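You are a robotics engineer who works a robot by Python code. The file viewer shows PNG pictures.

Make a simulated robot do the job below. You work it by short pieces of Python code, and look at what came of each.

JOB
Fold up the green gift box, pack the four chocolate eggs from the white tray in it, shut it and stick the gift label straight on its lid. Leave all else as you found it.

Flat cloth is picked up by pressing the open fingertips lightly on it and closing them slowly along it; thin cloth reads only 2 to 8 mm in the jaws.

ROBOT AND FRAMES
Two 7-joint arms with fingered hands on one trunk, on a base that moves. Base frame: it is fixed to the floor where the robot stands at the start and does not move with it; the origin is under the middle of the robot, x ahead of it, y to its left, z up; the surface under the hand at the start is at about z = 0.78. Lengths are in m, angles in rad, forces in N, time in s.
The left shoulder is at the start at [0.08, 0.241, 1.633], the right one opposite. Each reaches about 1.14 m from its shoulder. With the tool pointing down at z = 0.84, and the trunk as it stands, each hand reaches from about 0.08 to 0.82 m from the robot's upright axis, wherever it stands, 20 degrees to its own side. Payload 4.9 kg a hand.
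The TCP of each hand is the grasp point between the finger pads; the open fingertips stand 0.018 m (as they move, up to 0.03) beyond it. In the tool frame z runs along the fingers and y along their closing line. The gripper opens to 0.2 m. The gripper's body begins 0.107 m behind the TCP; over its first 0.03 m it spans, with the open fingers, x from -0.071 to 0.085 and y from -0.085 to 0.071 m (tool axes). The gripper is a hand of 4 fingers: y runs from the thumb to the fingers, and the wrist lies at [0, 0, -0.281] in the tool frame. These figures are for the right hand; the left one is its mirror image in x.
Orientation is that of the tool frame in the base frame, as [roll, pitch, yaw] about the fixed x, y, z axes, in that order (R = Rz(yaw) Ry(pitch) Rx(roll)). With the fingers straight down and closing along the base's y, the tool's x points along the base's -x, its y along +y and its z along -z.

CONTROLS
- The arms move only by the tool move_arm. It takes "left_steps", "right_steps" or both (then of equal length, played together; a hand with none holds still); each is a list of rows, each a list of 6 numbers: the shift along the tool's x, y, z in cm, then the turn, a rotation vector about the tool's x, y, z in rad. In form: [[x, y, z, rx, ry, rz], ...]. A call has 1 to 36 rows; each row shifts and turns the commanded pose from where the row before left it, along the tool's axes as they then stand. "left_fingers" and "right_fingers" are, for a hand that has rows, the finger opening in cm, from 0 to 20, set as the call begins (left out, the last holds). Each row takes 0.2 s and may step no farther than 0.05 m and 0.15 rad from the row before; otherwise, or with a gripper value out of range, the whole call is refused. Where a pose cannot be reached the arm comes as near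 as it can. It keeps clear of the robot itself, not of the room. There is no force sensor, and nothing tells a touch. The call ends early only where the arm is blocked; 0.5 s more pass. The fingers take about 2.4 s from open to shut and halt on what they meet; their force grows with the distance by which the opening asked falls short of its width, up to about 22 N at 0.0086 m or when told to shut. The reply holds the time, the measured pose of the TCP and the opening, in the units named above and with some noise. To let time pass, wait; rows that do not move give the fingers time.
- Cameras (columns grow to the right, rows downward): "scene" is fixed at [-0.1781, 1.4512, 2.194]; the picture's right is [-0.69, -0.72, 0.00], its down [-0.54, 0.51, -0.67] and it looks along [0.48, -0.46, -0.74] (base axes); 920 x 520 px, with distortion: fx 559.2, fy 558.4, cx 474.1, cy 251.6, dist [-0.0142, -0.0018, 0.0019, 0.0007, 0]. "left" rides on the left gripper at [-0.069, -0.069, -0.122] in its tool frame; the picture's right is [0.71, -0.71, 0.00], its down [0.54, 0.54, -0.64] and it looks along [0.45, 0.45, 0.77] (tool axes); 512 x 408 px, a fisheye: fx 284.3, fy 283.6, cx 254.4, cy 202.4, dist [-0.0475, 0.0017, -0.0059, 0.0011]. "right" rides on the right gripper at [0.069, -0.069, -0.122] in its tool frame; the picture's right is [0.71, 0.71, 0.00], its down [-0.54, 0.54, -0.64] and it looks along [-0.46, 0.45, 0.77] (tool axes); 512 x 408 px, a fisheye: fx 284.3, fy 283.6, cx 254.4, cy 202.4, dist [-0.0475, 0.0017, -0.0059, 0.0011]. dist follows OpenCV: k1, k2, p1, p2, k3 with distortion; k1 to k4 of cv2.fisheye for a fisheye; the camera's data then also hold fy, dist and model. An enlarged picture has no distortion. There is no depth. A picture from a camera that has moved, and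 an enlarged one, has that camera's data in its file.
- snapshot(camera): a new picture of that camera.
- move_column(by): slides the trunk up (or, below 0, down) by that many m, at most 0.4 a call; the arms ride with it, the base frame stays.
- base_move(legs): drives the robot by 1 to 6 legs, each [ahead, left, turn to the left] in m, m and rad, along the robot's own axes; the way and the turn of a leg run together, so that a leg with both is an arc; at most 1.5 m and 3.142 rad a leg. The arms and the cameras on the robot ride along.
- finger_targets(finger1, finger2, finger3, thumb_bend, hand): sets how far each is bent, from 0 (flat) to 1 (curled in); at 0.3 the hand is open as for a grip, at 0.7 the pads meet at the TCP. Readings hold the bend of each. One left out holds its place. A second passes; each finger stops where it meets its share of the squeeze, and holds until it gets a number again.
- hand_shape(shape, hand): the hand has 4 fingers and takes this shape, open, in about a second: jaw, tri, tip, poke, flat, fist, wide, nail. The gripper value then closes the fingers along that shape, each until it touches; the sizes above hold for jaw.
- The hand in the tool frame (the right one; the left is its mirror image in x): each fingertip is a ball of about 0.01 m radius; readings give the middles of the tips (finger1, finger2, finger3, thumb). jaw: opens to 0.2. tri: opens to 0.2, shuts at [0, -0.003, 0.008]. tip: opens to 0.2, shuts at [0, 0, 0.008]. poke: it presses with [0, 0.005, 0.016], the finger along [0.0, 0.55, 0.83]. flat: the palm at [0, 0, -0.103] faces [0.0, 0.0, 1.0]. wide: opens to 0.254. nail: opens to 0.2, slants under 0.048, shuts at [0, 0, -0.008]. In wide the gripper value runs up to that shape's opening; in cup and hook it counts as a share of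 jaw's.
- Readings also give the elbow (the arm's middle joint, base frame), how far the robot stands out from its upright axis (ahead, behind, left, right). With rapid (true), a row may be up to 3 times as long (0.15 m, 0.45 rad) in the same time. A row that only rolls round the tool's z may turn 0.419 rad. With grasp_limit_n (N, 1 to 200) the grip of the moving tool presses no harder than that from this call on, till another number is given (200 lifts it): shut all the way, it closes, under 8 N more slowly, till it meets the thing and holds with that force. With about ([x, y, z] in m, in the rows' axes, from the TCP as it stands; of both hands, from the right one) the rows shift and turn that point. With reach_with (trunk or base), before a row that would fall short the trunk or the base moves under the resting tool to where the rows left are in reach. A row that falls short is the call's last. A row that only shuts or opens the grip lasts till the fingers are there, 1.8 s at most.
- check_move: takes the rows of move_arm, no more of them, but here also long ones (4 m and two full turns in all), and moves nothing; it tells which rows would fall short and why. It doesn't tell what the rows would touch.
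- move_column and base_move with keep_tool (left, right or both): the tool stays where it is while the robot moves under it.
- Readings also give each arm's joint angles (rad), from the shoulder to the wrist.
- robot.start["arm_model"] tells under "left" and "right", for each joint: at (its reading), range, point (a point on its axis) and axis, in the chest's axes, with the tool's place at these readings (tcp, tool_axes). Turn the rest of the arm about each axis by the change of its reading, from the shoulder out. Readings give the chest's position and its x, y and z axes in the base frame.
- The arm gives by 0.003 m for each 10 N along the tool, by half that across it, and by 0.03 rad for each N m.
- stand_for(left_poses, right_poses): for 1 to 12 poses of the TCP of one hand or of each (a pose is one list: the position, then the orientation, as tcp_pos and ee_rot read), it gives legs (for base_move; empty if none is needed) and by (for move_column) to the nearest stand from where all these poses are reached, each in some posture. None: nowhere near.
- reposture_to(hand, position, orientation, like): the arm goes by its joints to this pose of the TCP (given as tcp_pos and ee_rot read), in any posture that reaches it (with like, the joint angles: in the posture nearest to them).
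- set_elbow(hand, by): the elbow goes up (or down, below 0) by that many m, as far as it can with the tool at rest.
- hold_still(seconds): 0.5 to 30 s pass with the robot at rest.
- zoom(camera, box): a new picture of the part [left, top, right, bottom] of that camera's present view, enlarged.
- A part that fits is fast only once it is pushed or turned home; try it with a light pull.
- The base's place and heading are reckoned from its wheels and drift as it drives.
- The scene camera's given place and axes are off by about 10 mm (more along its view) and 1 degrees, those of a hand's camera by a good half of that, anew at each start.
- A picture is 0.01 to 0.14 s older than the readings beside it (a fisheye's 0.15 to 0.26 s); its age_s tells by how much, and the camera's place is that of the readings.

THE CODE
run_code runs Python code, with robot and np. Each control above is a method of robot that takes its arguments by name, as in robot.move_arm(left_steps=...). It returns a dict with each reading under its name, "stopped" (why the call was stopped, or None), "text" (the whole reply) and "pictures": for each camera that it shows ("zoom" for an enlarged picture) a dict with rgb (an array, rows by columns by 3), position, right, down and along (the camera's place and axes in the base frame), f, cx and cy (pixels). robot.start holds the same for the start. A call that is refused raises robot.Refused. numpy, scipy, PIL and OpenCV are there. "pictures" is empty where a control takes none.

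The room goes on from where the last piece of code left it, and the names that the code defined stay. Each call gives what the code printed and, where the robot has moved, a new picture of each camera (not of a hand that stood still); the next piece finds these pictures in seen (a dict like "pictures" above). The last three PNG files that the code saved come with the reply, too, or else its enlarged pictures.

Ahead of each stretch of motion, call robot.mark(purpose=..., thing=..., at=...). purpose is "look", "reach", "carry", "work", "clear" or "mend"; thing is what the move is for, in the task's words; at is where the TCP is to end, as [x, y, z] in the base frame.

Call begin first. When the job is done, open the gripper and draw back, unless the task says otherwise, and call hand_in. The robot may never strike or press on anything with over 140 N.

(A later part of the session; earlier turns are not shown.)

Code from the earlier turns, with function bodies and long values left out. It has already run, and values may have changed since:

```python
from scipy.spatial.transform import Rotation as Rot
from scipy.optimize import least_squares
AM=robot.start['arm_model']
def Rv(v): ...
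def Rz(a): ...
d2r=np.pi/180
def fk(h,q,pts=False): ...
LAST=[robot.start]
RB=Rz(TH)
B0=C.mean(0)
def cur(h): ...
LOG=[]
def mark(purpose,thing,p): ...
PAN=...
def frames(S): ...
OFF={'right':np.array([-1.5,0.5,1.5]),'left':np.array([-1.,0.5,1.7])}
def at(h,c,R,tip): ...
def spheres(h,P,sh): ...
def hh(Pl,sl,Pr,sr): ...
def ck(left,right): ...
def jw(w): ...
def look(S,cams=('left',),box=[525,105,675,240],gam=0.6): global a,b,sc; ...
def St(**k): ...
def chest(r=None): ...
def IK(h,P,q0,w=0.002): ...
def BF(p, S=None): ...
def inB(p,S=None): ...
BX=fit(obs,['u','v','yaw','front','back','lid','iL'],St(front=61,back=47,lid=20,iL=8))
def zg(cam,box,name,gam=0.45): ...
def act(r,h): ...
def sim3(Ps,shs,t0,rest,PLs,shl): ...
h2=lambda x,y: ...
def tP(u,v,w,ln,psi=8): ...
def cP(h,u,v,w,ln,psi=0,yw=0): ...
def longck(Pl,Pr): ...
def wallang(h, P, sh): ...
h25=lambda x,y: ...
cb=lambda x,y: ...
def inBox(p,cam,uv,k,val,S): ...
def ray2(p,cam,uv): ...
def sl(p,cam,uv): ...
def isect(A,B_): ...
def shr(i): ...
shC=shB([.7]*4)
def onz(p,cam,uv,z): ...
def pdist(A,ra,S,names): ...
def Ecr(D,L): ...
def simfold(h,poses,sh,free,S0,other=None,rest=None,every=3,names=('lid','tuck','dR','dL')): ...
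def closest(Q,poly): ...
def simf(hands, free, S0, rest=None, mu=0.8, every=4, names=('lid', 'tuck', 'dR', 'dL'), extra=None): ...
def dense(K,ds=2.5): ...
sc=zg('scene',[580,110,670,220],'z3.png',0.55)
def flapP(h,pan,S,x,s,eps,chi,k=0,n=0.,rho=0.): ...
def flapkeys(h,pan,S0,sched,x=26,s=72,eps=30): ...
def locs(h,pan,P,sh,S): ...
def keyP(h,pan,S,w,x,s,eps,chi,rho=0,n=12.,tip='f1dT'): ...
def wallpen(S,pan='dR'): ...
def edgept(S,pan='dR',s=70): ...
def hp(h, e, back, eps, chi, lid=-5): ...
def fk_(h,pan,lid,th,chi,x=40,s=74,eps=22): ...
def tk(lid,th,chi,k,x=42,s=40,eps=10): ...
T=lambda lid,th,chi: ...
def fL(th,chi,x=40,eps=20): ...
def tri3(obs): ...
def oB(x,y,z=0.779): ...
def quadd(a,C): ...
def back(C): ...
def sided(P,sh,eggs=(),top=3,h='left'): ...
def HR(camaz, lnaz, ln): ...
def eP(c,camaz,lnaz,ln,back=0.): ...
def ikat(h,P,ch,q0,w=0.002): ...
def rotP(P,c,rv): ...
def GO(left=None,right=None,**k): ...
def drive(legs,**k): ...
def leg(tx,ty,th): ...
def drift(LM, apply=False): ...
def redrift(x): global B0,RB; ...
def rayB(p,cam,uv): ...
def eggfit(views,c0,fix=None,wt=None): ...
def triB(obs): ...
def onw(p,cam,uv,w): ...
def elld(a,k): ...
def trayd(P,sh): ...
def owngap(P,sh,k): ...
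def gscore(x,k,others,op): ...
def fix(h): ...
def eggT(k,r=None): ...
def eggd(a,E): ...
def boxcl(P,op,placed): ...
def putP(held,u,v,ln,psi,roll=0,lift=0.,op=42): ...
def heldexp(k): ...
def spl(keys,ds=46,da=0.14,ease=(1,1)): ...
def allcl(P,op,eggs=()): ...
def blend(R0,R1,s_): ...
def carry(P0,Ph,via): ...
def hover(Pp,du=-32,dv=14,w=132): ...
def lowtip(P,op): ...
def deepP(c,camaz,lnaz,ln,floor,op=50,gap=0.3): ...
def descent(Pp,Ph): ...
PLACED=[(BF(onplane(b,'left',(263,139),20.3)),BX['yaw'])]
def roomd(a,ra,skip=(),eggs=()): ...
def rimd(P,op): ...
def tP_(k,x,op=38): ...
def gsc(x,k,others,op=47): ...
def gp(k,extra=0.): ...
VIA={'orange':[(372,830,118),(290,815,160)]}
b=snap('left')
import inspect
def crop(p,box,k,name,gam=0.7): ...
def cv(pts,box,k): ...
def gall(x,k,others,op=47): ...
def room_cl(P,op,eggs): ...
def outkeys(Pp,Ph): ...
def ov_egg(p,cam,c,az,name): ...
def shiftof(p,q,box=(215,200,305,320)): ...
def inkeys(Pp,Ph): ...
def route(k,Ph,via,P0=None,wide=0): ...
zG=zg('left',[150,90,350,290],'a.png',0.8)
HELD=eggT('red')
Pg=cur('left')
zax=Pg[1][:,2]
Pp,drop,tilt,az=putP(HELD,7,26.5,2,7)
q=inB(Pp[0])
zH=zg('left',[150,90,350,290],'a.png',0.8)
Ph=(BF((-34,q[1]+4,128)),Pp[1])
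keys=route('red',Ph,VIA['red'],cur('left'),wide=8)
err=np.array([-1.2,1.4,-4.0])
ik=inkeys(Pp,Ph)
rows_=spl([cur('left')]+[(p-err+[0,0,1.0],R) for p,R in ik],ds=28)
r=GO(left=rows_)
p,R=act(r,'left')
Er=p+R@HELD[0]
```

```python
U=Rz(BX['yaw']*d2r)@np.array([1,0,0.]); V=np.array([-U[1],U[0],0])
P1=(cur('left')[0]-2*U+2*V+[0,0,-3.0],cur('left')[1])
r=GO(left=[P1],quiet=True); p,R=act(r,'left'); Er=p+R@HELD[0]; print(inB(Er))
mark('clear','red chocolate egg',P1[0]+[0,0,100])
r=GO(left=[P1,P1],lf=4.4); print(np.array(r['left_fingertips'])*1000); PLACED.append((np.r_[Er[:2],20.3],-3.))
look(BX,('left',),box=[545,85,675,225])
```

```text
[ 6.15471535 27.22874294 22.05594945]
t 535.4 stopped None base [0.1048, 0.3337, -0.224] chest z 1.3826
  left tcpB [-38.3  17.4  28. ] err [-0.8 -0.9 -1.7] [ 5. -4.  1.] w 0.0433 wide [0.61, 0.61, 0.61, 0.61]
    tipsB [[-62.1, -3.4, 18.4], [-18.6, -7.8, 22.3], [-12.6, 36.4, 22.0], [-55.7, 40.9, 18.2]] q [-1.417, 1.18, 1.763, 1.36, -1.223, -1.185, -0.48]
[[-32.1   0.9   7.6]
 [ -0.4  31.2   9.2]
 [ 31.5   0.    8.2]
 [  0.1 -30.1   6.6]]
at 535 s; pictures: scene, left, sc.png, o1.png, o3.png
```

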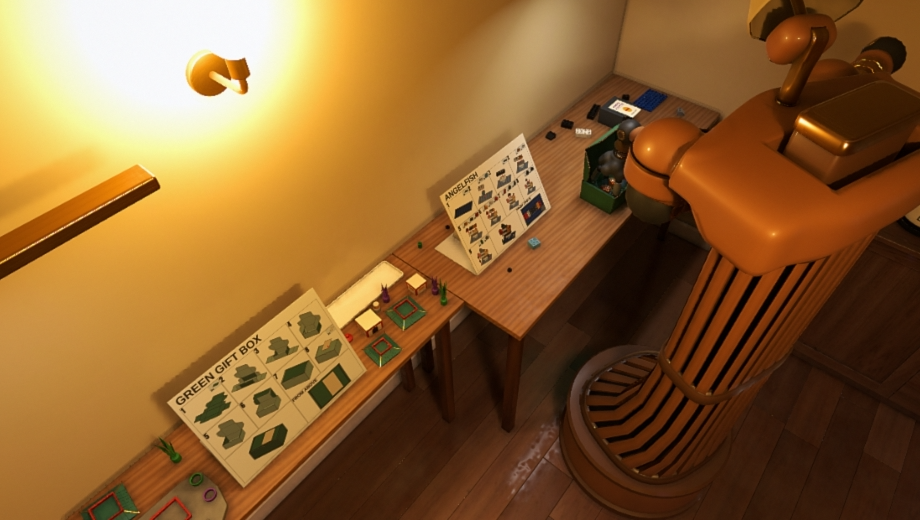

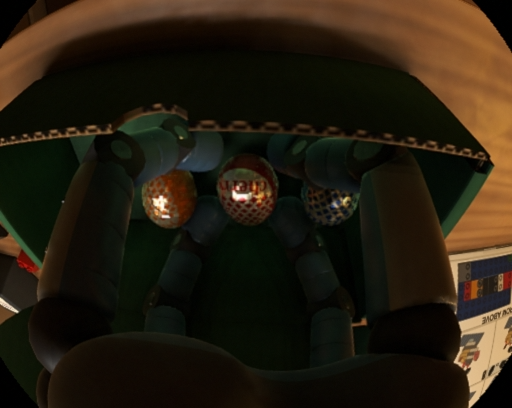

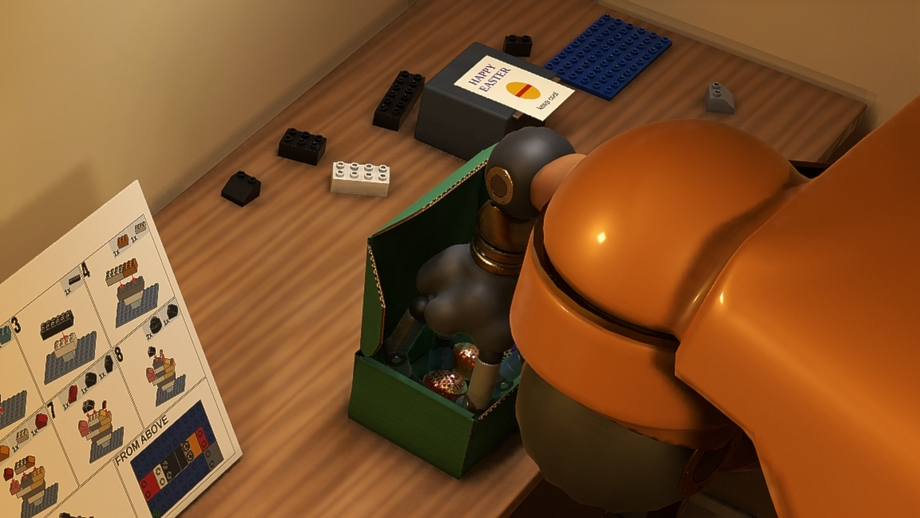

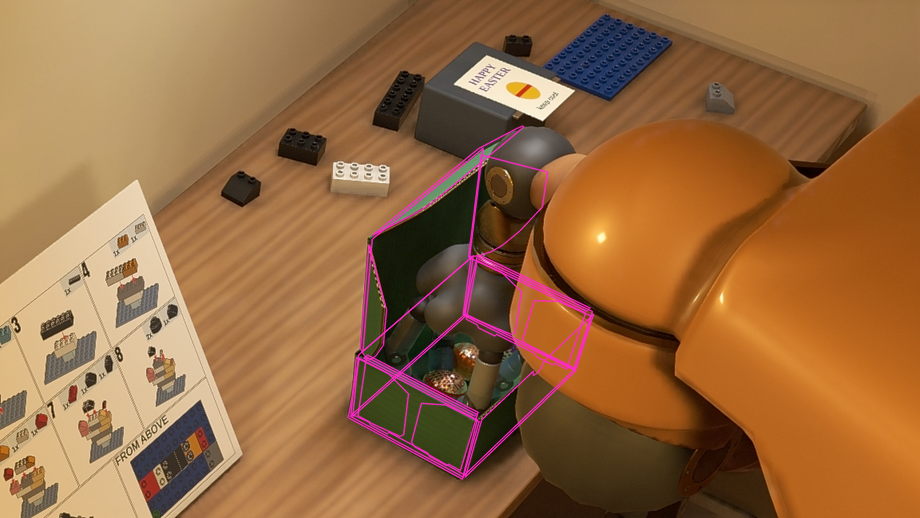

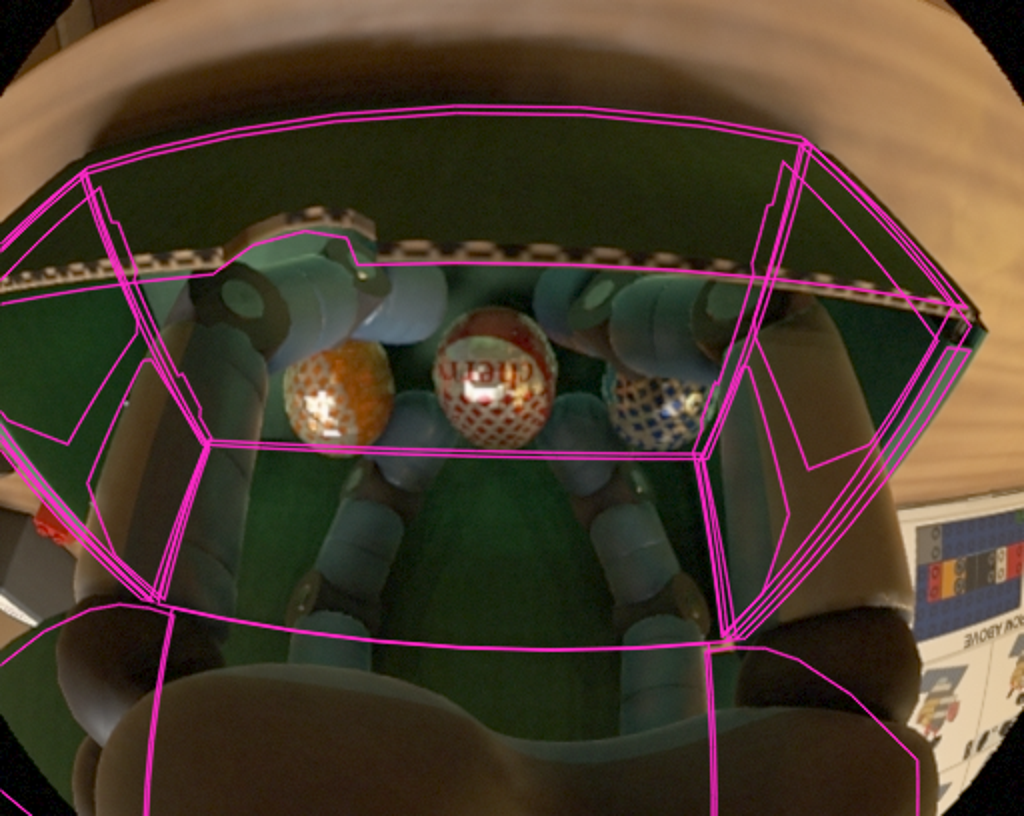

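```python
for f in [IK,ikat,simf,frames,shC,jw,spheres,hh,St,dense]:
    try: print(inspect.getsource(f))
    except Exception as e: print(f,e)
print(PAN['dL'],PAN['tuck'],PAN['lid'],PAN['front'],PAN['sL'],PAN['iL'],PAN['oL'],PAN['back'])
for r_ in LOG:
    if 'left_joint angles' in r_ and 250<r_['t']<415 and int(r_['t']*10)%3==0: print(r_['t'],r_['robot x, y, heading'],act(r_,'left')[0].round(0),r_['left_joint angles'],act(r_,'right')[0].round(0),r_['right_joint angles'])
```

```text
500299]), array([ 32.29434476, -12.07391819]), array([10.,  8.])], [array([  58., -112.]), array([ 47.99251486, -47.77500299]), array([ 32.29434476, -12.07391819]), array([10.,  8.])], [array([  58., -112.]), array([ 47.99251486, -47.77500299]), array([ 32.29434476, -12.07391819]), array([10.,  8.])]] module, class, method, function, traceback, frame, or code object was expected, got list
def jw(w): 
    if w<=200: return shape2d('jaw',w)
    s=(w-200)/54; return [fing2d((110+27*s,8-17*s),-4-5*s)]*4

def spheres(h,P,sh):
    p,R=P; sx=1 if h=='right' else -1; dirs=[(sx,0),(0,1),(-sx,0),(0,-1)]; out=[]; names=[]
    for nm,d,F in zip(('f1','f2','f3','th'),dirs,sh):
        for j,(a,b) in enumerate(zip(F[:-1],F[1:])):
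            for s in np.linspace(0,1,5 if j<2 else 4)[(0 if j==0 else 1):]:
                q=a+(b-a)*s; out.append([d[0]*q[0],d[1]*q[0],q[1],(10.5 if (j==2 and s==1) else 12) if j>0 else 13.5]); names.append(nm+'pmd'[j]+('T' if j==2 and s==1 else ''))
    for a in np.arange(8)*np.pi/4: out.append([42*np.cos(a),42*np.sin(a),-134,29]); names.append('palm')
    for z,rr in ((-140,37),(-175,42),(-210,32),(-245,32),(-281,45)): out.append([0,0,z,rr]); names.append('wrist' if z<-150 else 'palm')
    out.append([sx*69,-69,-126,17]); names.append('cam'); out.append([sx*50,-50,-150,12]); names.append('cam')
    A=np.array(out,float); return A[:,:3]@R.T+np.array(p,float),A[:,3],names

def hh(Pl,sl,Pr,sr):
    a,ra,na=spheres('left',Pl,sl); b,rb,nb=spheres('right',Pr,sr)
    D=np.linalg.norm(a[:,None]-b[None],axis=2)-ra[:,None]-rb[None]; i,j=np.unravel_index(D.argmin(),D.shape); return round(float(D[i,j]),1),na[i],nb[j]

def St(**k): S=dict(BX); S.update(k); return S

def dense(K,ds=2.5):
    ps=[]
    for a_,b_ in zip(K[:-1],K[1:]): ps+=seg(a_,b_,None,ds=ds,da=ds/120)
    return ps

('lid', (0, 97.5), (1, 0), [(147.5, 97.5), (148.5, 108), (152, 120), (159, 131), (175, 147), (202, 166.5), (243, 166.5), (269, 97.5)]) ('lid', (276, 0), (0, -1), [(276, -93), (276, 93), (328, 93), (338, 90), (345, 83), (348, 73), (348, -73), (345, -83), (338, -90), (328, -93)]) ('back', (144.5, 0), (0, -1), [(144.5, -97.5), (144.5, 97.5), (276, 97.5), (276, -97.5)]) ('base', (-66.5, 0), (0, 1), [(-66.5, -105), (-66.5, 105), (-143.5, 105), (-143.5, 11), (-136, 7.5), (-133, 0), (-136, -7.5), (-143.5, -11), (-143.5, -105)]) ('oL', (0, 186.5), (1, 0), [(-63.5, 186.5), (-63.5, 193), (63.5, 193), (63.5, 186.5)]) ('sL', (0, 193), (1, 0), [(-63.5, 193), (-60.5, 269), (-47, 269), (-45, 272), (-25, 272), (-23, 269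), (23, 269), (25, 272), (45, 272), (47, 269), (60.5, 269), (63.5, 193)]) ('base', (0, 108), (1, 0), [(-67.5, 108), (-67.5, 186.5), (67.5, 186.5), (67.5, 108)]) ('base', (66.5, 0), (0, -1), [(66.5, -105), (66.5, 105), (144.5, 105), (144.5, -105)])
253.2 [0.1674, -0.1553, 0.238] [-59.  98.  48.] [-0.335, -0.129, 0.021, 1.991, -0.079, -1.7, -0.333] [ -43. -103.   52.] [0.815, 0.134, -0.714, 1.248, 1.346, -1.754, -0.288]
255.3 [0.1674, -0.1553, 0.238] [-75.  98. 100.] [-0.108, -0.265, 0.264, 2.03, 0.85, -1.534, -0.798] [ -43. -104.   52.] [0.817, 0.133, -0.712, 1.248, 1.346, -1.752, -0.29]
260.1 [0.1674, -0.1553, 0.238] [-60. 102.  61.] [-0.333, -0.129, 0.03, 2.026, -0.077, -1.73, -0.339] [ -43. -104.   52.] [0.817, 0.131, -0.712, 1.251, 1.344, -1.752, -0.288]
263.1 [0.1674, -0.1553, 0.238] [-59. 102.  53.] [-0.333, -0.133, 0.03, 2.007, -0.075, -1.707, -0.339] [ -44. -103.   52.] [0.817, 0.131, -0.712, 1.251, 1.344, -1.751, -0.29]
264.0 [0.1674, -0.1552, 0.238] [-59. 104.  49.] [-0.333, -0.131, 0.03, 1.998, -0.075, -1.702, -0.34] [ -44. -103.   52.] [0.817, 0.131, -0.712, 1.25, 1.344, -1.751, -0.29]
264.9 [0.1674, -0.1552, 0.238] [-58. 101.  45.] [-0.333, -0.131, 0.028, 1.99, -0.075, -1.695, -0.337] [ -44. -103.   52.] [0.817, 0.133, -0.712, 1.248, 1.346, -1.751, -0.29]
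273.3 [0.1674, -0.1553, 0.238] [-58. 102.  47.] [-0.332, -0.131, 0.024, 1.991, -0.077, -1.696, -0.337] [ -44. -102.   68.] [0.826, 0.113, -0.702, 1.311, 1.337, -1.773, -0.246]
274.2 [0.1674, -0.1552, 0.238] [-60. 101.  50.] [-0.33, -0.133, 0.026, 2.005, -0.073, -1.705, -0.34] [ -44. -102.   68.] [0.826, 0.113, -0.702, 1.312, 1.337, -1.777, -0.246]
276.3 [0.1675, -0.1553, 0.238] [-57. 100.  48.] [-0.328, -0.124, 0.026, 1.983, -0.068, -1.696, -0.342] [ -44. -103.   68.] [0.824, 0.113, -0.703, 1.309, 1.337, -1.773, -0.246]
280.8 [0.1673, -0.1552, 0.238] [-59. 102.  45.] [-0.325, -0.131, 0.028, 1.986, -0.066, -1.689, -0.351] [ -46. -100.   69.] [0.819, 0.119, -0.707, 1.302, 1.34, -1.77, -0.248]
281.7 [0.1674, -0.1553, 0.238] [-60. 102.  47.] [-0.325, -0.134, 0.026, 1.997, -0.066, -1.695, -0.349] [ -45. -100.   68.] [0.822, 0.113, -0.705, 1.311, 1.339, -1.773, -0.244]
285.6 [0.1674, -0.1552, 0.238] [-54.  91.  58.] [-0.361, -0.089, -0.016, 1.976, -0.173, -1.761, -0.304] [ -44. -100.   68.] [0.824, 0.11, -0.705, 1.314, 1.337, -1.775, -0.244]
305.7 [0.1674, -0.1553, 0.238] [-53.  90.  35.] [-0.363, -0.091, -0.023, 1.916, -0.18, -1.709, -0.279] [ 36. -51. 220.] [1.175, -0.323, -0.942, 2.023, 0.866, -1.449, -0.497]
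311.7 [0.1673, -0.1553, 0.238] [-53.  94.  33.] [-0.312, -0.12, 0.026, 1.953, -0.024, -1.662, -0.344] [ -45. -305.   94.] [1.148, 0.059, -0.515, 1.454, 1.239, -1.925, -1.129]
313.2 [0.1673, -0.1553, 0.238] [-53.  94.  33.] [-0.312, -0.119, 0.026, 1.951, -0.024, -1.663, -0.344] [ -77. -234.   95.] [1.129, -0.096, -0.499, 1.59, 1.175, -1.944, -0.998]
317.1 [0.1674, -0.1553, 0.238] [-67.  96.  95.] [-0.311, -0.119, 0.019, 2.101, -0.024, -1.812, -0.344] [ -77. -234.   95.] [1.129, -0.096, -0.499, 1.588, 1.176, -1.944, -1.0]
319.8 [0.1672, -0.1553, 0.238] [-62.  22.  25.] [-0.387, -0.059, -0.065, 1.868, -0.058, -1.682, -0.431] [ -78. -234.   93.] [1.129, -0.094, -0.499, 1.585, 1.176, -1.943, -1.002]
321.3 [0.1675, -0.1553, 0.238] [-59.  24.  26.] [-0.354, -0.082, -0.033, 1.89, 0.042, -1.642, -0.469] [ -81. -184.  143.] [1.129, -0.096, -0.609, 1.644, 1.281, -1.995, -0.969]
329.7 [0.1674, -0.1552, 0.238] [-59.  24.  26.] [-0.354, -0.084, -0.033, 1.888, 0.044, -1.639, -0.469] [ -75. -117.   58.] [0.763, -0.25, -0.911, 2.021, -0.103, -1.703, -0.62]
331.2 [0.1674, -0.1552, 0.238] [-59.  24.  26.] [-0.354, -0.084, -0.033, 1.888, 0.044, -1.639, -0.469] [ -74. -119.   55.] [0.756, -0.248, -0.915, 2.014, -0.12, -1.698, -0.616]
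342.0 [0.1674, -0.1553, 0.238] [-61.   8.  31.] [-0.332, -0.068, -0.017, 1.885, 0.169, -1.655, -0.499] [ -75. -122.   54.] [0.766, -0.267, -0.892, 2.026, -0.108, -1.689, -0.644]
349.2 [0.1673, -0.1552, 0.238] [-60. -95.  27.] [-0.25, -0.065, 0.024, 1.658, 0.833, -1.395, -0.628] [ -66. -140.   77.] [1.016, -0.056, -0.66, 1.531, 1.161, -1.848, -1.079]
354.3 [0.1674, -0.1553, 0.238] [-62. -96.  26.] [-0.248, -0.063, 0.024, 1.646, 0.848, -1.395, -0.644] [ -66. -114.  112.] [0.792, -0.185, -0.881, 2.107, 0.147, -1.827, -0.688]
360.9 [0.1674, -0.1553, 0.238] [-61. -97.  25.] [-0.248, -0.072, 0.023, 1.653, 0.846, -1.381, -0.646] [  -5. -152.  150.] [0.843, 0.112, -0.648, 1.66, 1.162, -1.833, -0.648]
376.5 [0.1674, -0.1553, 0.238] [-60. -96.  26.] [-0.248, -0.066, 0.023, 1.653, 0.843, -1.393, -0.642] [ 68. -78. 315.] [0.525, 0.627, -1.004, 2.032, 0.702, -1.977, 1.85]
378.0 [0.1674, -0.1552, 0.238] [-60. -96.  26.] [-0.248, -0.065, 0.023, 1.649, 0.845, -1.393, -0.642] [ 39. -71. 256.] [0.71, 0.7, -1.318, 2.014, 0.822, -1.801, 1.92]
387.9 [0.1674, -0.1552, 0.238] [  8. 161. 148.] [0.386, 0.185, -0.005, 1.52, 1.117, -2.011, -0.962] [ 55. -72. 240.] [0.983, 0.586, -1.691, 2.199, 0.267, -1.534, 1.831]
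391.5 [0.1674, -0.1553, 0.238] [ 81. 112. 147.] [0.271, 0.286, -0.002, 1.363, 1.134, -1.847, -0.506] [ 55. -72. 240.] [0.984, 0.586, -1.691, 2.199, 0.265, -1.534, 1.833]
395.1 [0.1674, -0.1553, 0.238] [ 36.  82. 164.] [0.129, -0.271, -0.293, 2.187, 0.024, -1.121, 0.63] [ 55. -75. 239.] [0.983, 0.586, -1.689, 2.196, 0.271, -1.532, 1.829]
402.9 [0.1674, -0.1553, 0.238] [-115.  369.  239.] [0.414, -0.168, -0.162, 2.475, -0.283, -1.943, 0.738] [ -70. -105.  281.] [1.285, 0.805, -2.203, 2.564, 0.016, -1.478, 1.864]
at 535 s; pictures: none, as the robot has not moved
```

```python
z1=zg('scene',[235,315,375,480],'a.png',0.8); zL=zg('scene',[592,88,652,134],'b.png',0.8); print(B0,np.degrees(np.arctan2(RB[1,0],RB[0,0])),OFF); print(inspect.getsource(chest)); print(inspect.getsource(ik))
```

```text
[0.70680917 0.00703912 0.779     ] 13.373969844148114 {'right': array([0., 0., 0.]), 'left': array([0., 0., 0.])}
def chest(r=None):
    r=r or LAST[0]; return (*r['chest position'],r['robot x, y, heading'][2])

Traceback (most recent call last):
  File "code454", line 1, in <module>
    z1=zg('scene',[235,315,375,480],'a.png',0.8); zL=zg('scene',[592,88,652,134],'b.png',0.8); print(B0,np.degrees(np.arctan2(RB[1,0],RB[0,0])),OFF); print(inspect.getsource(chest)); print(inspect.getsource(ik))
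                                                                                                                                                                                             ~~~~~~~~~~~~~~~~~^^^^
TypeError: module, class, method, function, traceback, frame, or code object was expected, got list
at 535 s; pictures: a.png, b.png
```

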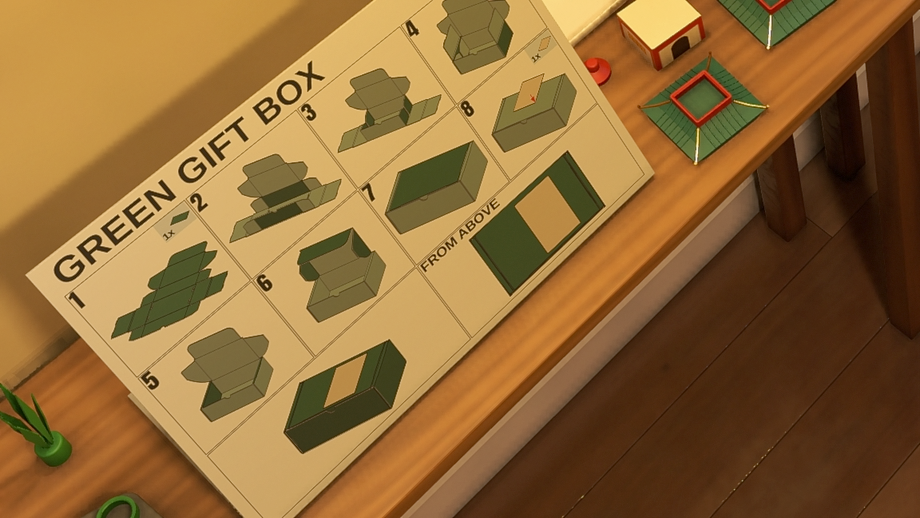

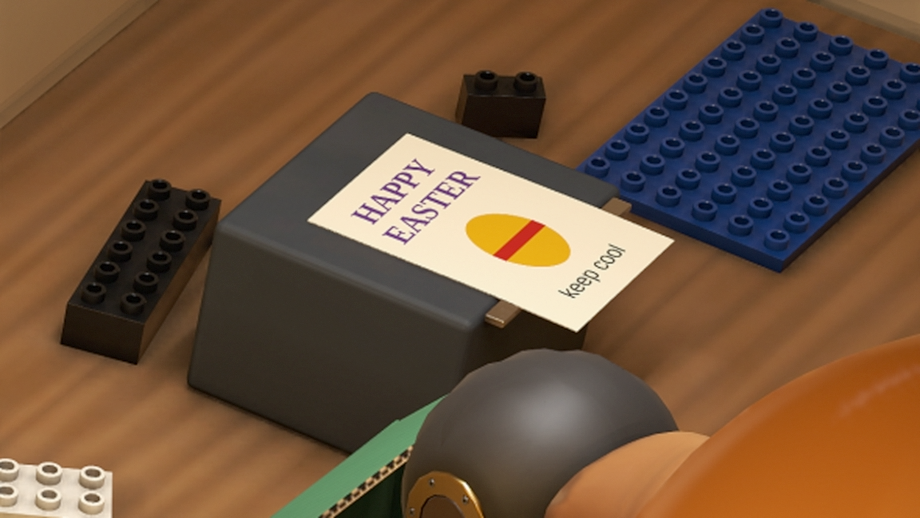

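```python
def ik(h,p,R,ch,q0,w=0.002):
    Rc=Rz(ch[3]); pc=Rc.T@(np.array(p)-np.array(ch[:3])); Rq=Rc.T@R; rg=np.array(AM[h]['range']); q0=np.clip(np.array(q0,float),rg[:,0]+0.031,rg[:,1]-0.031)
    def f(q):
        T_,RT_=fk(h,q); return np.r_[T_-pc,0.3*Rot.from_matrix(RT_@Rq.T).as_rotvec(),w*(q-q0)]
    s=least_squares(f,q0,bounds=(rg[:,0]+0.03,rg[:,1]-0.03)); e=f(s.x); return s.x,np.linalg.norm(e[:3]),np.linalg.norm(e[3:6])/0.3
print(IK('left',act(LAST[0],'left'),LAST[0]['left_joint angles']),LAST[0]['left_joint angles'])
LC=np.array([onw(zL,'scene',uv,69) for uv in [(308,219),(408,133),(674,240),(579,331)]]); print(LC,np.linalg.norm(LC-np.roll(LC,1,0),axis=1))
for nm,uv,w_ in [('bar L',(497,320),66),('bar R',(627,204),66),('body FL bottom',(188,385),0),('body FL top',(220,222),66),('body FR top',(375,93),66),('body NL top',(462,325),66)]: print(nm,onw(zL,'scene',uv,w_))
```

```text
(array([-1.4 ,  1.18,  1.76,  1.33, -1.23, -1.18, -0.47]), np.float64(0.0), np.float64(0.0), array([-414.,  233.,  425.])) [-1.417, 1.18, 1.763, 1.36, -1.223, -1.185, -0.48]
[[ 168.8 -414.3   69. ]
 [ 162.4 -489.8   69. ]
 [  48.8 -479.6   69. ]
 [  54.1 -403.9   69. ]] [115.17052574  75.77077273 114.05700329  75.8853082 ]
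bar L [  83.5 -397.7   66. ]
bar R [  74.5 -496.8   66. ]
body FL bottom [ 193.5 -387.7    0. ]
body FL top [ 197.1 -398.1   66. ]
body FR top [ 186.4 -513.    66. ]
body NL top [  92.9 -387.4   66. ]
at 535 s; pictures: none, as the robot has not moved
```

```python
TIPC=np.array([0,0,8.])
def FP(h,c,az,el,roll=0):
    # closed hand, tips' middle at c (frame B), fingers pointing to azimuth az and down by el; camera on top (roll 0)
    z=np.array([np.cos(az*d2r)*np.cos(el*d2r),np.sin(az*d2r)*np.cos(el*d2r),-np.sin(el*d2r)]); upv=np.array([np.cos(az*d2r)*np.sin(el*d2r),np.sin(az*d2r)*np.sin(el*d2r),np.cos(el*d2r)])
    upv=Rv(z*roll*d2r)@upv; cdir=np.array([1 if h=='right' else -1,-1,0])/np.sqrt(2)
    A=np.stack([cdir,np.cross([0,0,1],cdir),[0,0,1]],1); Bm=np.stack([upv,np.cross(z,upv),z],1); R=Bm@A.T
    return at(h,c,R,TIPC)
def camof(h,P): return P[1]@np.array([1 if h=='right' else -1,-1,0])/np.sqrt(2)
yw=BX['yaw']
print(camof('left',cP('left',0,0,0,0)),camof('right',cP('right',0,0,0,0)))
POS={'L flap0':('left',cP('left',50,165,170,55)),'L flap1':('left',cP('left',-20,105,112,45)),'L back':('left',cP('left',120,0,15,0)),'L press':('left',cP('left',40,0,92,10)),
     'R flap0':('right',cP('right',50,-165,170,55)),'R flap1':('right',cP('right',-20,-105,112,45)),'R tuck0':('right',cP('right',-50,0,190,0,20)),'R tuck1':('right',cP('right',-65,0,100,0,45))}
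for ro in (0,90,-90,180):
    POS['R pick%d'%ro]=('right',FP('right',(63,-443,69),-5,20,ro)); POS['R put%d'%ro]=('right',FP('right',BF((-40,0,108)),yw,20,ro))
Q0={'left':[0.0,-0.1,0.1,1.8,0.3,-1.6,-0.5],'right':[0.8,0.1,-0.7,1.6,0.6,-1.7,-0.5]}
def stand(u,v,hd,z): p=B0+RB@np.array([u,v,0])/1000; return (p[0],p[1],z,np.arctan2(RB[1,0],RB[0,0])+hd*d2r)
def marg(h,q): rg=np.array(AM[h]['range']); return np.minimum(q-rg[:,0],rg[:,1]-q)
for st in [(-563,-33,0,1.473),(-563,-33,0,1.383),(-640,-60,0,1.383),(-700,-80,0,1.383)]:
    ch=stand(*st); print(st,np.round(ch,3))
    for k,(h,P) in POS.items():
        q,e1,e2,el=ikat(h,P,ch,Q0[h],0.004); print('  ',k,q.round(2),round(e1,1),round(e2,3),el.round(0),'m',marg(h,q).min().round(2))
```

```text
[-0.99226999  0.12409781  0.        ] [-0.99226999  0.12409781  0.        ]
(-563, -33, 0, 1.473) [ 0.167 -0.155  1.473  0.233]
   L flap0 [ 0.66  0.29 -0.44  1.55  1.13 -1.98 -0.77] 0.2 0.001 [-348.  295.  276.] m 0.03
   L flap1 [ 0.26  0.04 -0.06  1.79  0.82 -1.98 -0.82] 0.5 0.002 [-430.  222.  249.] m 0.03
   L back [-0.28  0.35 -0.16  1.35  0.06 -1.71 -0.47] 0.0 0.0 [-304.  150.  289.] m 0.3
   L press [-0.23  0.17 -0.12  1.77  0.2  -1.9  -0.48] 0.0 0.0 [-374.  177.  261.] m 0.1
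   R flap0 [ 0.89  0.04 -0.6   1.84  1.04 -1.87 -0.61] 0.0 0.0 [-436. -299.  250.] m 0.14
   R flap1 [ 0.81 -0.18 -0.61  1.98  0.71 -1.83 -0.67] 0.0 0.0 [-504. -221.  249.] m 0.17
   R tuck0 [ 0.29  0.04 -1.08  2.18 -0.25 -1.98  0.  ] 0.3 0.001 [-440. -249.  249.] m 0.03
   R tuck1 [ 0.16 -0.45 -0.85  2.04 -0.87 -1.14  0.  ] 0.1 0.001 [-651. -215.  280.] m 0.53
   R pick0 [ 1.73 -0.5  -0.72  1.75  0.95 -0.9   0.81] 0.1 0.0 [-430.  -91.  288.] m 0.13
   R put0 [ 0.65 -0.85 -0.79  1.83  1.05  0.28  0.8 ] 0.1 0.001 [-724.  -58.  377.] m 0.3
   R pick90 [ 1.44  1.06 -2.54  1.75 -0.94 -0.9  -0.2 ] 0.1 0.001 [-417. -641.  449.] m 0.03
   R put90 [-0.24 -0.38 -0.62  1.83 -1.39 -0.99 -0.97] 0.1 0.001 [-623. -281.  266.] m 0.73
   R pick-90 [ 1.21 -0.35 -0.48  1.75  1.   -0.66 -0.54] 0.0 0.0 [-512. -154.  262.] m 0.66
   R put-90 [ 0.75 -0.93 -0.76  1.83  0.6   0.19 -0.4 ] 0.1 0.001 [-718.  -18.  403.] m 0.22
   R pick180 [ 0.86 -0.31 -0.26  1.75  1.   -0.55 -1.99] 0.1 0.001 [-543. -192.  256.] m 0.82
   R put180 [-0.19 -0.39 -0.65  1.83 -1.41 -0.96  0.6 ] 0.1 0.001 [-630. -274.  268.] m 0.73
(-563, -33, 0, 1.383) [ 0.167 -0.155  1.383  0.233]
   L flap0 [ 0.84  0.38 -0.68  1.7   1.32 -1.98 -0.54] 0.2 0.001 [-337.  338.  202.] m 0.03
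   L flap1 [ 1.2   0.19 -1.12  1.95  1.06 -1.98 -0.53] 0.5 0.0 [-415.  292.  169.] m 0.03
   L back [-0.27  0.38 -0.17  1.53  0.07 -1.91 -0.46] 0.0 0.0 [-292.  148.  205.] m 0.1
   L press [ 0.52  0.43 -1.07  1.91  0.59 -1.98 -0.1 ] 0.2 0.001 [-292.  278.  206.] m 0.03
   R flap0 [ 0.87  0.12 -0.6   2.    1.14 -1.94 -0.39] 0.0 0.0 [-414. -323.  165.] m 0.07
   R flap1 [ 0.81 -0.11 -0.66  2.15  0.79 -1.96 -0.46] 0.0 0.0 [-481. -242.  157.] m 0.05
   R tuck0 [-1.84  0.47  1.28  2.27 -0.72 -1.98 -0.58] 8.3 0.009 [-506.  -57.  211.] m 0.03
   R tuck1 [ 0.15 -0.39 -0.95  2.22 -0.85 -1.37 -0.09] 0.1 0.0 [-627. -217.  181.] m 0.35
   R pick0 [ 1.82 -0.61 -0.78  1.98  0.77 -1.05  0.95] 0.1 0.0 [-402.  -57.  220.] m 0.04
   R put0 [ 0.77 -1.07 -0.81  2.05  1.21  0.09  0.44] 0.2 0.001 [-739.   14.  365.] m 0.08
   R pick90 [ 1.62  1.09 -2.42  1.98 -0.79 -0.81 -0.51] 0.1 0.001 [-481. -656.  371.] m 0.14
   R put90 [-0.2  -0.4  -0.69  2.05 -1.3  -1.05 -1.21] 0.1 0.0 [-634. -275.  180.] m 0.51
   R pick-90 [ 1.21 -0.38 -0.5   1.98  0.78 -0.78 -0.28] 0.0 0.0 [-516. -142.  176.] m 0.58
   R put-90 [-0.02 -0.47 -0.78  2.05 -1.34 -0.94  1.9 ] 0.2 0.001 [-664. -247.  192.] m 0.51
   R pick180 [ 0.82 -0.33 -0.25  1.98  0.75 -0.67 -1.68] 0.1 0.001 [-552. -188.  168.] m 0.58
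   R put180 [-0.11 -0.43 -0.74  2.05 -1.32 -1.    0.35] 0.1 0.001 [-648. -262.  185.] m 0.51
(-640, -60, 0, 1.383) [ 0.098 -0.199  1.383  0.233]
   L flap0 [ 0.62  0.53 -0.45  1.43  1.27 -1.98 -0.65] 0.1 0.001 [-345.  316.  237.] m 0.03
   L flap1 [ 0.71  0.31 -0.6   1.73  1.05 -1.98 -0.6 ] 0.2 0.001 [-422.  273.  189.] m 0.03
   L back [-0.22  0.53 -0.15  1.3   0.08 -1.83 -0.55] 0.1 0.0 [-312.  120.  239.] m 0.18
   L press [ 0.28  0.46 -0.71  1.71  0.51 -1.98 -0.3 ] 0.2 0.001 [-338.  220.  219.] m 0.03
   R flap0 [ 0.72  0.28 -0.61  1.81  1.17 -1.78 -0.36] 0.0 0.0 [-432. -385.  185.] m 0.23
   R flap1 [ 0.72  0.1  -0.74  1.97  0.87 -1.79 -0.33] 0.0 0.0 [-490. -328.  163.] m 0.22
   R tuck0 [ 0.35  0.89 -1.48  2.09  0.61 -1.98  0.78] 0.2 0.001 [-223. -382.  328.] m 0.03
   R tuck1 [ 0.3  -0.11 -1.14  2.08 -0.7  -1.5   0.01] 0.1 0.0 [-583. -255.  158.] m 0.49
   R pick0 [ 1.84 -0.54 -1.    1.87  0.67 -0.87  1.08] 0.1 0.001 [-476. -106.  210.] m 0.03
   R put0 [ 1.06 -1.12 -0.89  1.93  1.45 -0.05  0.03] 0.3 0.002 [-729.   58.  386.] m 0.03
   R pick90 [ 0.54 -0.18 -0.19  1.87  0.48 -0.55 -2.9 ] 0.2 0.001 [-595. -272.  157.] m 0.1
   R put90 [ 0.4   0.72 -2.08  1.93 -0.57 -1.87 -0.63] 0.1 0.0 [-293. -376.  257.] m 0.14
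   R pick-90 [ 1.18 -0.24 -0.69  1.87  0.58 -0.63 -0.01] 0.0 0.0 [-570. -218.  163.] m 0.69
   R put-90 [ 0.21 -0.3  -0.98  1.93 -1.23 -0.97  1.85] 0.2 0.001 [-665. -243.  170.] m 0.63
   R pick180 [ 0.81 -0.2  -0.41  1.87  0.53 -0.58 -1.43] 0.1 0.001 [-587. -252.  159.] m 0.7
   R put180 [ 0.09 -0.26 -0.91  1.93 -1.21 -1.03  0.3 ] 0.1 0.001 [-650. -259.  165.] m 0.63
(-700, -80, 0, 1.383) [ 0.044 -0.233  1.383  0.233]
   L flap0 [ 0.48  0.66 -0.29  1.17  1.18 -1.98 -0.77] 0.1 0.001 [-348.  293.  277.] m 0.03
   L flap1 [ 0.49  0.42 -0.37  1.53  1.   -1.98 -0.68] 0.1 0.001 [-427.  253.  212.] m 0.03
   L back [-0.19  0.66 -0.14  1.07  0.09 -1.73 -0.6 ] 0.1 0.0 [-323.  100.  279.] m 0.28
   L press [ 0.02  0.51 -0.31  1.53  0.35 -1.98 -0.51] 0.1 0.001 [-372.  155.  234.] m 0.03
   R flap0 [ 0.6   0.4  -0.58  1.65  1.19 -1.68 -0.36] 0.0 0.0 [-442. -417.  207.] m 0.33
   R flap1 [ 0.59  0.25 -0.72  1.81  0.93 -1.67 -0.27] 0.0 0.0 [-492. -377.  180.] m 0.34
   R tuck0 [ 0.24  0.8  -1.26  1.92  0.49 -1.98  0.56] 0.2 0.001 [-296. -359.  303.] m 0.03
   R tuck1 [ 0.23  0.17 -1.17  1.94 -0.52 -1.6   0.18] 0.1 0.0 [-527. -303.  167.] m 0.41
   R pick0 [ 1.84 -0.39 -1.23  1.76  0.56 -0.68  1.35] 0.3 0.001 [-546. -180.  185.] m 0.03
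   R put0 [ 1.22 -1.12 -0.97  1.82  1.4  -0.07  0.01] 0.2 0.001 [-727.   61.  389.] m 0.03
   R pick90 [ 0.72 -0.07 -0.46  1.76  0.32 -0.51 -2.73] 0.2 0.001 [-607. -310.  156.] m 0.27
   R put90 [ 0.39  0.66 -1.91  1.82 -0.6  -1.71 -0.73] 0.1 0.0 [-368. -382.  243.] m 0.29
   R pick-90 [ 1.02 -0.08 -0.73  1.76  0.35 -0.52  0.35] 0.1 0.001 [-604. -300.  157.] m 0.81
   R put-90 [ 0.33 -0.07 -1.19  1.82 -1.11 -1.1   1.9 ] 0.1 0.001 [-629. -278.  158.] m 0.75
   R pick180 [ 0.85 -0.07 -0.57  1.76  0.33 -0.51 -1.18] 0.1 0.0 [-606. -306.  156.] m 0.81
   R put180 [ 0.26 -0.06 -1.13  1.82 -1.1  -1.12  0.33] 0.1 0.001 [-625. -281.  157.] m 0.75
at 535 s; pictures: none, as the robot has not moved
```

```python
def colclear(h,q,ch):
    T_,RT_,Pts=fk(h,q,True); e,w_=Pts[3],Pts[5]; L_=np.array([e+(w_-e)*s for s in np.linspace(0,1,6)]+[w_+(T_-w_)*0.5]); return np.hypot(L_[:,0],L_[:,1]).min()
def ev(ch,items):
    out=[]
    for k,(h,P) in items.items():
        q,e1,e2,el=ikat(h,P,ch,Q0[h],0.004); m=marg(h,q); out.append((k,round(float(m.min()-e1*0.02),2),int(m.argmin())+1,round(float(colclear(h,q,ch)),2)))
    return out
main={k:v for k,v in POS.items() if 'pick' not in k and 'put' not in k}
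for st in [(-563,-33,0,1.473),(-563,-33,0,1.56),(-563,-33,0,1.63),(-620,-33,0,1.52),(-620,-33,0,1.58),(-620,-80,0,1.55),(-620,-33,-10,1.55),(-620,20,-10,1.55),(-620,-100,8,1.55)]:
    ch=stand(*st); print(st,ev(ch,main))
    for ro in (0,-90):
        lab={}
        for ya in (0,20,35):
            lab['pk%d'%ya]=('right',FP('right',(63,-443,69),-5+ya,20,ro)); lab['pt%d'%ya]=('right',FP('right',BF((-40,0,108)),yw+ya,20,ro))
        print('      ',ro,ev(ch,lab))
```

```text
(-563, -33, 0, 1.473) [('L flap0', 0.03, 6, 0.39), ('L flap1', 0.02, 6, 0.29), ('L back', 0.3, 6, 0.32), ('L press', 0.1, 6, 0.28), ('R flap0', 0.13, 6, 0.29), ('R flap1', 0.17, 6, 0.2), ('R tuck0', 0.02, 6, 0.24), ('R tuck1', 0.52, 4, 0.1)]
       0 [('pk0', 0.13, 1, 0.14), ('pt0', 0.3, 2, 0.02), ('pk20', 0.57, 1, 0.2), ('pt20', 0.03, 2, 0.07), ('pk35', 0.71, 1, 0.28), ('pt35', 0.06, 2, 0.1)]
       -90 [('pk0', 0.66, 1, 0.13), ('pt0', 0.22, 2, 0.04), ('pk20', 0.68, 1, 0.21), ('pt20', 0.33, 2, 0.05), ('pk35', 0.72, 6, 0.28), ('pt35', 0.28, 2, 0.04)]
(-563, -33, 0, 1.56) [('L flap0', 0.03, 6, 0.36), ('L flap1', 0.17, 6, 0.28), ('L back', 0.52, 6, 0.32), ('L press', 0.3, 6, 0.28), ('R flap0', 0.24, 6, 0.28), ('R flap1', 0.32, 6, 0.19), ('R tuck0', 0.29, 6, 0.18), ('R tuck1', 0.7, 2, 0.1)]
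       0 [('pk0', 0.26, 1, 0.15), ('pt0', 0.47, 2, 0.02), ('pk20', 0.63, 1, 0.24), ('pt20', 0.05, 2, 0.13), ('pk35', 0.77, 1, 0.31), ('pt35', 0.18, 2, 0.09)]
       -90 [('pk0', 0.58, 1, 0.16), ('pt0', 0.39, 2, 0.01), ('pk20', 0.67, 1, 0.24), ('pt20', 0.53, 2, 0.1), ('pk35', 0.76, 1, 0.31), ('pt35', 0.32, 2, 0.01)]
(-563, -33, 0, 1.63) [('L flap0', 0.13, 6, 0.37), ('L flap1', 0.29, 6, 0.29), ('L back', 0.73, 6, 0.33), ('L press', 0.47, 6, 0.28), ('R flap0', 0.34, 6, 0.29), ('R flap1', 0.45, 6, 0.2), ('R tuck0', 0.48, 6, 0.17), ('R tuck1', 0.76, 2, 0.11)]
       0 [('pk0', 0.38, 1, 0.2), ('pt0', 0.05, 2, 0.2), ('pk20', 0.74, 1, 0.28), ('pt20', 0.17, 2, 0.13), ('pk35', 0.84, 4, 0.35), ('pt35', 0.29, 2, 0.09)]
       -90 [('pk0', 0.4, 1, 0.2), ('pt0', 0.52, 2, 0.03), ('pk20', 0.74, 1, 0.28), ('pt20', 0.65, 2, 0.12), ('pk35', 0.84, 4, 0.35), ('pt35', 0.38, 2, 0.03)]
(-620, -33, 0, 1.52) [('L flap0', 0.03, 6, 0.4), ('L flap1', 0.12, 6, 0.31), ('L back', 0.49, 6, 0.36), ('L press', 0.24, 6, 0.31), ('R flap0', 0.29, 6, 0.34), ('R flap1', 0.33, 6, 0.25), ('R tuck0', 0.16, 6, 0.27), ('R tuck1', 0.69, 4, 0.13)]
       0 [('pk0', 0.03, 1, 0.18), ('pt0', 0.44, 2, 0.03), ('pk20', 0.76, 1, 0.27), ('pt20', 0.03, 2, 0.15), ('pk35', 0.88, 6, 0.34), ('pt35', 0.18, 2, 0.11)]
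       -90 [('pk0', 0.74, 1, 0.2), ('pt0', 0.36, 2, 0.03), ('pk20', 0.78, 1, 0.27), ('pt20', 0.49, 2, 0.07), ('pk35', 0.86, 1, 0.34), ('pt35', 0.43, 2, 0.03)]
(-620, -33, 0, 1.58) [('L flap0', 0.1, 6, 0.4), ('L flap1', 0.23, 6, 0.32), ('L back', 0.67, 6, 0.37), ('L press', 0.38, 6, 0.3), ('R flap0', 0.37, 6, 0.34), ('R flap1', 0.43, 6, 0.25), ('R tuck0', 0.32, 6, 0.25), ('R tuck1', 0.82, 2, 0.13)]
       0 [('pk0', 0.62, 1, 0.22), ('pt0', 0.57, 2, 0.04), ('pk20', 0.84, 1, 0.3), ('pt20', 0.13, 2, 0.14), ('pk35', 0.93, 6, 0.36), ('pt35', 0.26, 2, 0.1)]
       -90 [('pk0', 0.69, 1, 0.22), ('pt0', 0.48, 2, 0.01), ('pk20', 0.84, 1, 0.3), ('pt20', 0.64, 2, 0.11), ('pk35', 0.93, 6, 0.36), ('pt35', 0.45, 2, 0.04)]
(-620, -80, 0, 1.55) [('L flap0', 0.03, 6, 0.42), ('L flap1', 0.11, 6, 0.33), ('L back', 0.55, 6, 0.36), ('L press', 0.29, 6, 0.31), ('R flap0', 0.39, 6, 0.33), ('R flap1', 0.45, 6, 0.25), ('R tuck0', 0.22, 6, 0.29), ('R tuck1', 0.85, 4, 0.15)]
       0 [('pk0', 0.03, 1, 0.17), ('pt0', 0.5, 2, 0.01), ('pk20', 0.74, 1, 0.25), ('pt20', 0.04, 2, 0.16), ('pk35', 0.89, 1, 0.32), ('pt35', 0.17, 2, 0.12)]
       -90 [('pk0', 0.72, 1, 0.18), ('pt0', 0.4, 2, 0.03), ('pk20', 0.78, 1, 0.25), ('pt20', 0.56, 2, 0.07), ('pk35', 0.88, 1, 0.32), ('pt35', 0.44, 2, 0.02)]
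(-620, -33, -10, 1.55) [('L flap0', 0.03, 6, 0.4), ('L flap1', 0.13, 6, 0.3), ('L back', 0.5, 6, 0.35), ('L press', 0.28, 6, 0.3), ('R flap0', 0.43, 6, 0.37), ('R flap1', 0.48, 6, 0.29), ('R tuck0', 0.25, 6, 0.29), ('R tuck1', 0.84, 4, 0.13)]
       0 [('pk0', 0.83, 1, 0.24), ('pt0', 0.53, 2, 0.03), ('pk20', 1.04, 1, 0.31), ('pt20', 0.07, 2, 0.14), ('pk35', 0.98, 4, 0.37), ('pt35', 0.21, 2, 0.1)]
       -90 [('pk0', 0.94, 1, 0.25), ('pt0', 0.44, 2, 0.02), ('pk20', 1.03, 1, 0.31), ('pt20', 0.61, 2, 0.08), ('pk35', 0.98, 4, 0.37), ('pt35', 0.49, 2, 0.03)]
(-620, 20, -10, 1.55) [('L flap0', 0.05, 6, 0.37), ('L flap1', 0.21, 6, 0.29), ('L back', 0.53, 6, 0.36), ('L press', 0.3, 6, 0.3), ('R flap0', 0.36, 6, 0.39), ('R flap1', 0.41, 6, 0.31), ('R tuck0', 0.27, 6, 0.27), ('R tuck1', 0.76, 4, 0.12)]
       0 [('pk0', 0.97, 1, 0.28), ('pt0', 0.54, 2, 0.05), ('pk20', 1.08, 4, 0.34), ('pt20', 0.12, 2, 0.13), ('pk35', 0.85, 4, 0.41), ('pt35', 0.28, 2, 0.09)]
       -90 [('pk0', 0.97, 1, 0.28), ('pt0', 0.47, 2, 0.03), ('pk20', 1.06, 1, 0.34), ('pt20', 0.38, 2, 0.0), ('pk35', 0.84, 4, 0.41), ('pt35', 0.51, 2, 0.05)]
(-620, -100, 8, 1.55) [('L flap0', 0.06, 6, 0.44), ('L flap1', 0.13, 6, 0.34), ('L back', 0.61, 6, 0.37), ('L press', 0.31, 6, 0.31), ('R flap0', 0.34, 6, 0.3), ('R flap1', 0.42, 6, 0.21), ('R tuck0', 0.2, 6, 0.28), ('R tuck1', 0.82, 4, 0.15)]
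       0 [('pk0', 0.05, 1, 0.16), ('pt0', 0.48, 2, 0.0), ('pk20', 0.57, 1, 0.22), ('pt20', 0.55, 2, 0.07), ('pk35', 0.72, 1, 0.29), ('pt35', 0.16, 2, 0.13)]
       -90 [('pk0', 0.61, 1, 0.15), ('pt0', 0.38, 2, 0.04), ('pk20', 0.65, 1, 0.22), ('pt20', 0.52, 2, 0.06), ('pk35', 0.72, 1, 0.29), ('pt35', 0.4, 2, 0.01)]
at 535 s; pictures: none, as the robot has not moved
```

```python
def ik2(h,P,ch,q0,w=0.003):
    Rc=Rz(ch[3]); pc=Rc.T@(B0+RB@(P[0]/1000)-np.array(ch[:3])); Rq=Rc.T@RB@P[1]; rg=np.array(AM[h]['range']); q0=np.clip(np.array(q0,float),rg[:,0]+0.031,rg[:,1]-0.031)
    def f(q):
        T_,RT_,Pts=fk(h,q,True); e,w_=Pts[3],Pts[5]; L_=np.array([e,(e+w_)/2,w_]); m=np.minimum(q-rg[:,0],rg[:,1]-q)
        return np.r_[T_-pc,0.3*Rot.from_matrix(RT_@Rq.T).as_rotvec(),w*(q-q0),0.1*np.maximum(0.26-np.hypot(L_[:,0],L_[:,1]),0),0.01*np.maximum(0.35-m,0)]
    s=least_squares(f,q0,bounds=(rg[:,0]+0.03,rg[:,1]-0.03),max_nfev=40); e=f(s.x); return s.x,np.linalg.norm(e[:3])*1000
items=dict(main); items['pk']=('right',FP('right',(63,-443,69),-5+20,20,0)); items['pt']=('right',FP('right',BF((-40,0,108)),yw+20,20,0))
res=[]
import itertools,time
t0=time.time()
for u,v,hd,z in itertools.product((-600,-680),(-33,60,150),(0,-15),(1.56,1.66)):
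    ch=stand(u,v,hd,z); o=[]
    for k,(h,P) in items.items():
        q,e1=ik2(h,P,ch,Q0[h]); o.append((k,round(float(marg(h,q).min()),2),round(float(colclear(h,q,ch)),2),round(e1,1)))
    print((u,v,hd,z),'marg',min(o,key=lambda t:t[1])[:2],'col',min(o,key=lambda t:t[2])[::2],'err',max(o,key=lambda t:t[3])[::3])
    if time.time()-t0>100: break
```

```text
(-600, -33, 0, 1.56) marg ('L flap0', 0.11) col ('R tuck1', 0.21) err ('R tuck0', np.float64(0.3))
(-600, -33, 0, 1.66) marg ('pt', 0.03) col ('pt', 0.11) err ('pt', np.float64(1.7))
(-600, -33, -15, 1.56) marg ('L flap0', 0.03) col ('R tuck1', 0.17) err ('R tuck1', np.float64(0.5))
(-600, -33, -15, 1.66) marg ('L flap0', 0.15) col ('R tuck1', 0.17) err ('R tuck1', np.float64(0.6))
(-600, 60, 0, 1.56) marg ('L flap0', 0.2) col ('R tuck0', 0.23) err ('R tuck1', np.float64(0.2))
(-600, 60, 0, 1.66) marg ('pt', 0.06) col ('pt', 0.18) err ('L back', np.float64(19.9))
(-600, 60, -15, 1.56) marg ('L flap0', 0.11) col ('pt', 0.17) err ('pt', np.float64(0.9))
(-600, 60, -15, 1.66) marg ('pt', 0.15) col ('pt', 0.17) err ('pk', np.float64(7.9))
(-600, 150, 0, 1.56) marg ('R flap1', 0.17) col ('pt', 0.23) err ('L back', np.float64(4.6))
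(-600, 150, 0, 1.66) marg ('L back', 0.16) col ('pt', 0.23) err ('L back', np.float64(45.1))
(-600, 150, -15, 1.56) marg ('L flap0', 0.24) col ('pt', 0.22) err ('pt', np.float64(0.3))
(-600, 150, -15, 1.66) marg ('pk', 0.16) col ('R tuck0', 0.23) err ('pk', np.float64(31.6))
(-680, -33, 0, 1.56) marg ('L flap0', 0.19) col ('R tuck1', 0.21) err ('L back', np.float64(0.6))
(-680, -33, 0, 1.66) marg ('pt', 0.03) col ('pt', 0.13) err ('L back', np.float64(38.9))
(-680, -33, -15, 1.56) marg ('L flap0', 0.09) col ('pt', 0.2) err ('pt', np.float64(0.3))
(-680, -33, -15, 1.66) marg ('pk', 0.16) col ('pt', 0.21) err ('pk', np.float64(15.6))
(-680, 60, 0, 1.56) marg ('L back', 0.17) col ('pt', 0.19) err ('L back', np.float64(17.2))
(-680, 60, 0, 1.66) marg ('L back', 0.16) col ('pt', 0.19) err ('L back', np.float64(58.4))
(-680, 60, -15, 1.56) marg ('L flap0', 0.17) col ('pt', 0.19) err ('pt', np.float64(0.7))
(-680, 60, -15, 1.66) marg ('pk', 0.16) col ('pt', 0.19) err ('pk', np.float64(35.1))
(-680, 150, 0, 1.56) marg ('L back', 0.16) col ('R tuck1', 0.23) err ('L back', np.float64(40.8))
(-680, 150, 0, 1.66) marg ('L back', 0.16) col ('R tuck1', 0.23) err ('L back', np.float64(83.0))
(-680, 150, -15, 1.56) marg ('pk', 0.17) col ('R tuck1', 0.23) err ('pk', np.float64(9.0))
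(-680, 150, -15, 1.66) marg ('L back', 0.16) col ('R tuck1', 0.23) err ('pk', np.float64(59.2))
at 535 s; pictures: none, as the robot has not moved
```

```python
Pc=cur('left'); q=inB(Pc[0]); R_=Pc[1]
first=[(BF((q[0],q[1],q[2]+8)),R_),(BF((q[0]-1.5,q[1],q[2]+21)),R_)]
keys=[first[-1],(BF((2,q[1],68)),R_),(BF((-14,q[1]+2,98)),R_),(BF((-40,q[1]+8,130)),R_),(BF((-85,q[1]+20,150)),R_)]
rows_=first+spl(keys,ds=40)
for P in rows_: print(inB(P[0]).round(0),boxcl(P,44,PLACED[:3])[:2])
assert min(boxcl(P,44,PLACED[:3])[0][0] for P in rows_)>2
mark('clear','red chocolate egg',rows_[-1][0])
r=GO(left=rows_); look(BX,('left',),box=[545,85,675,225])
```

```text
[ 6. 27. 38.] [(3.8, 'f1p', 'front'), (7.6, 'thp', 'iL')]
[ 4. 27. 51.] [(6.7, 'thp', 'front'), (10.2, 'thp', 'iL')]
[ 3. 27. 64.] [(12.8, 'thm', 'front'), (14.3, 'f3p', 'lid')]
[-6. 28. 86.] [(9.4, 'palm', 'tuck'), (15.1, 'thm', 'front')]
[-26.  32. 115.] [(8.6, 'palm', 'tuck'), (21.5, 'thdT', 'front')]
[-51.  38. 137.] [(33.7, 'palm', 'tuck'), (36.7, 'thdT', 'front')]
[-72.  44. 147.] [(50.9, 'thdT', 'front'), (56.6, 'palm', 'tuck')]
[-85.  47. 150.] [(55.3, 'f3dT', 'front'), (59.7, 'f3dT', 'sL')]
t 537.6 stopped None base [0.1048, 0.3337, -0.224] chest z 1.38
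  left tcpB [-126.1   50.1  148.6] err [-0.9  0.6 -1.4] [ 5. -4.  1.] w 0.0445 wide [0.61, 0.61, 0.61, 0.61]
    tipsB [[-150.7, 29.8, 139.1], [-106.4, 24.9, 142.9], [-100.4, 69.1, 142.6], [-144.2, 74.4, 136.7]] q [-1.677, 1.302, 1.71, 1.73, -1.281, -1.349, -0.539]
at 538 s; pictures: scene, left, sc.png, o1.png, o3.png
```

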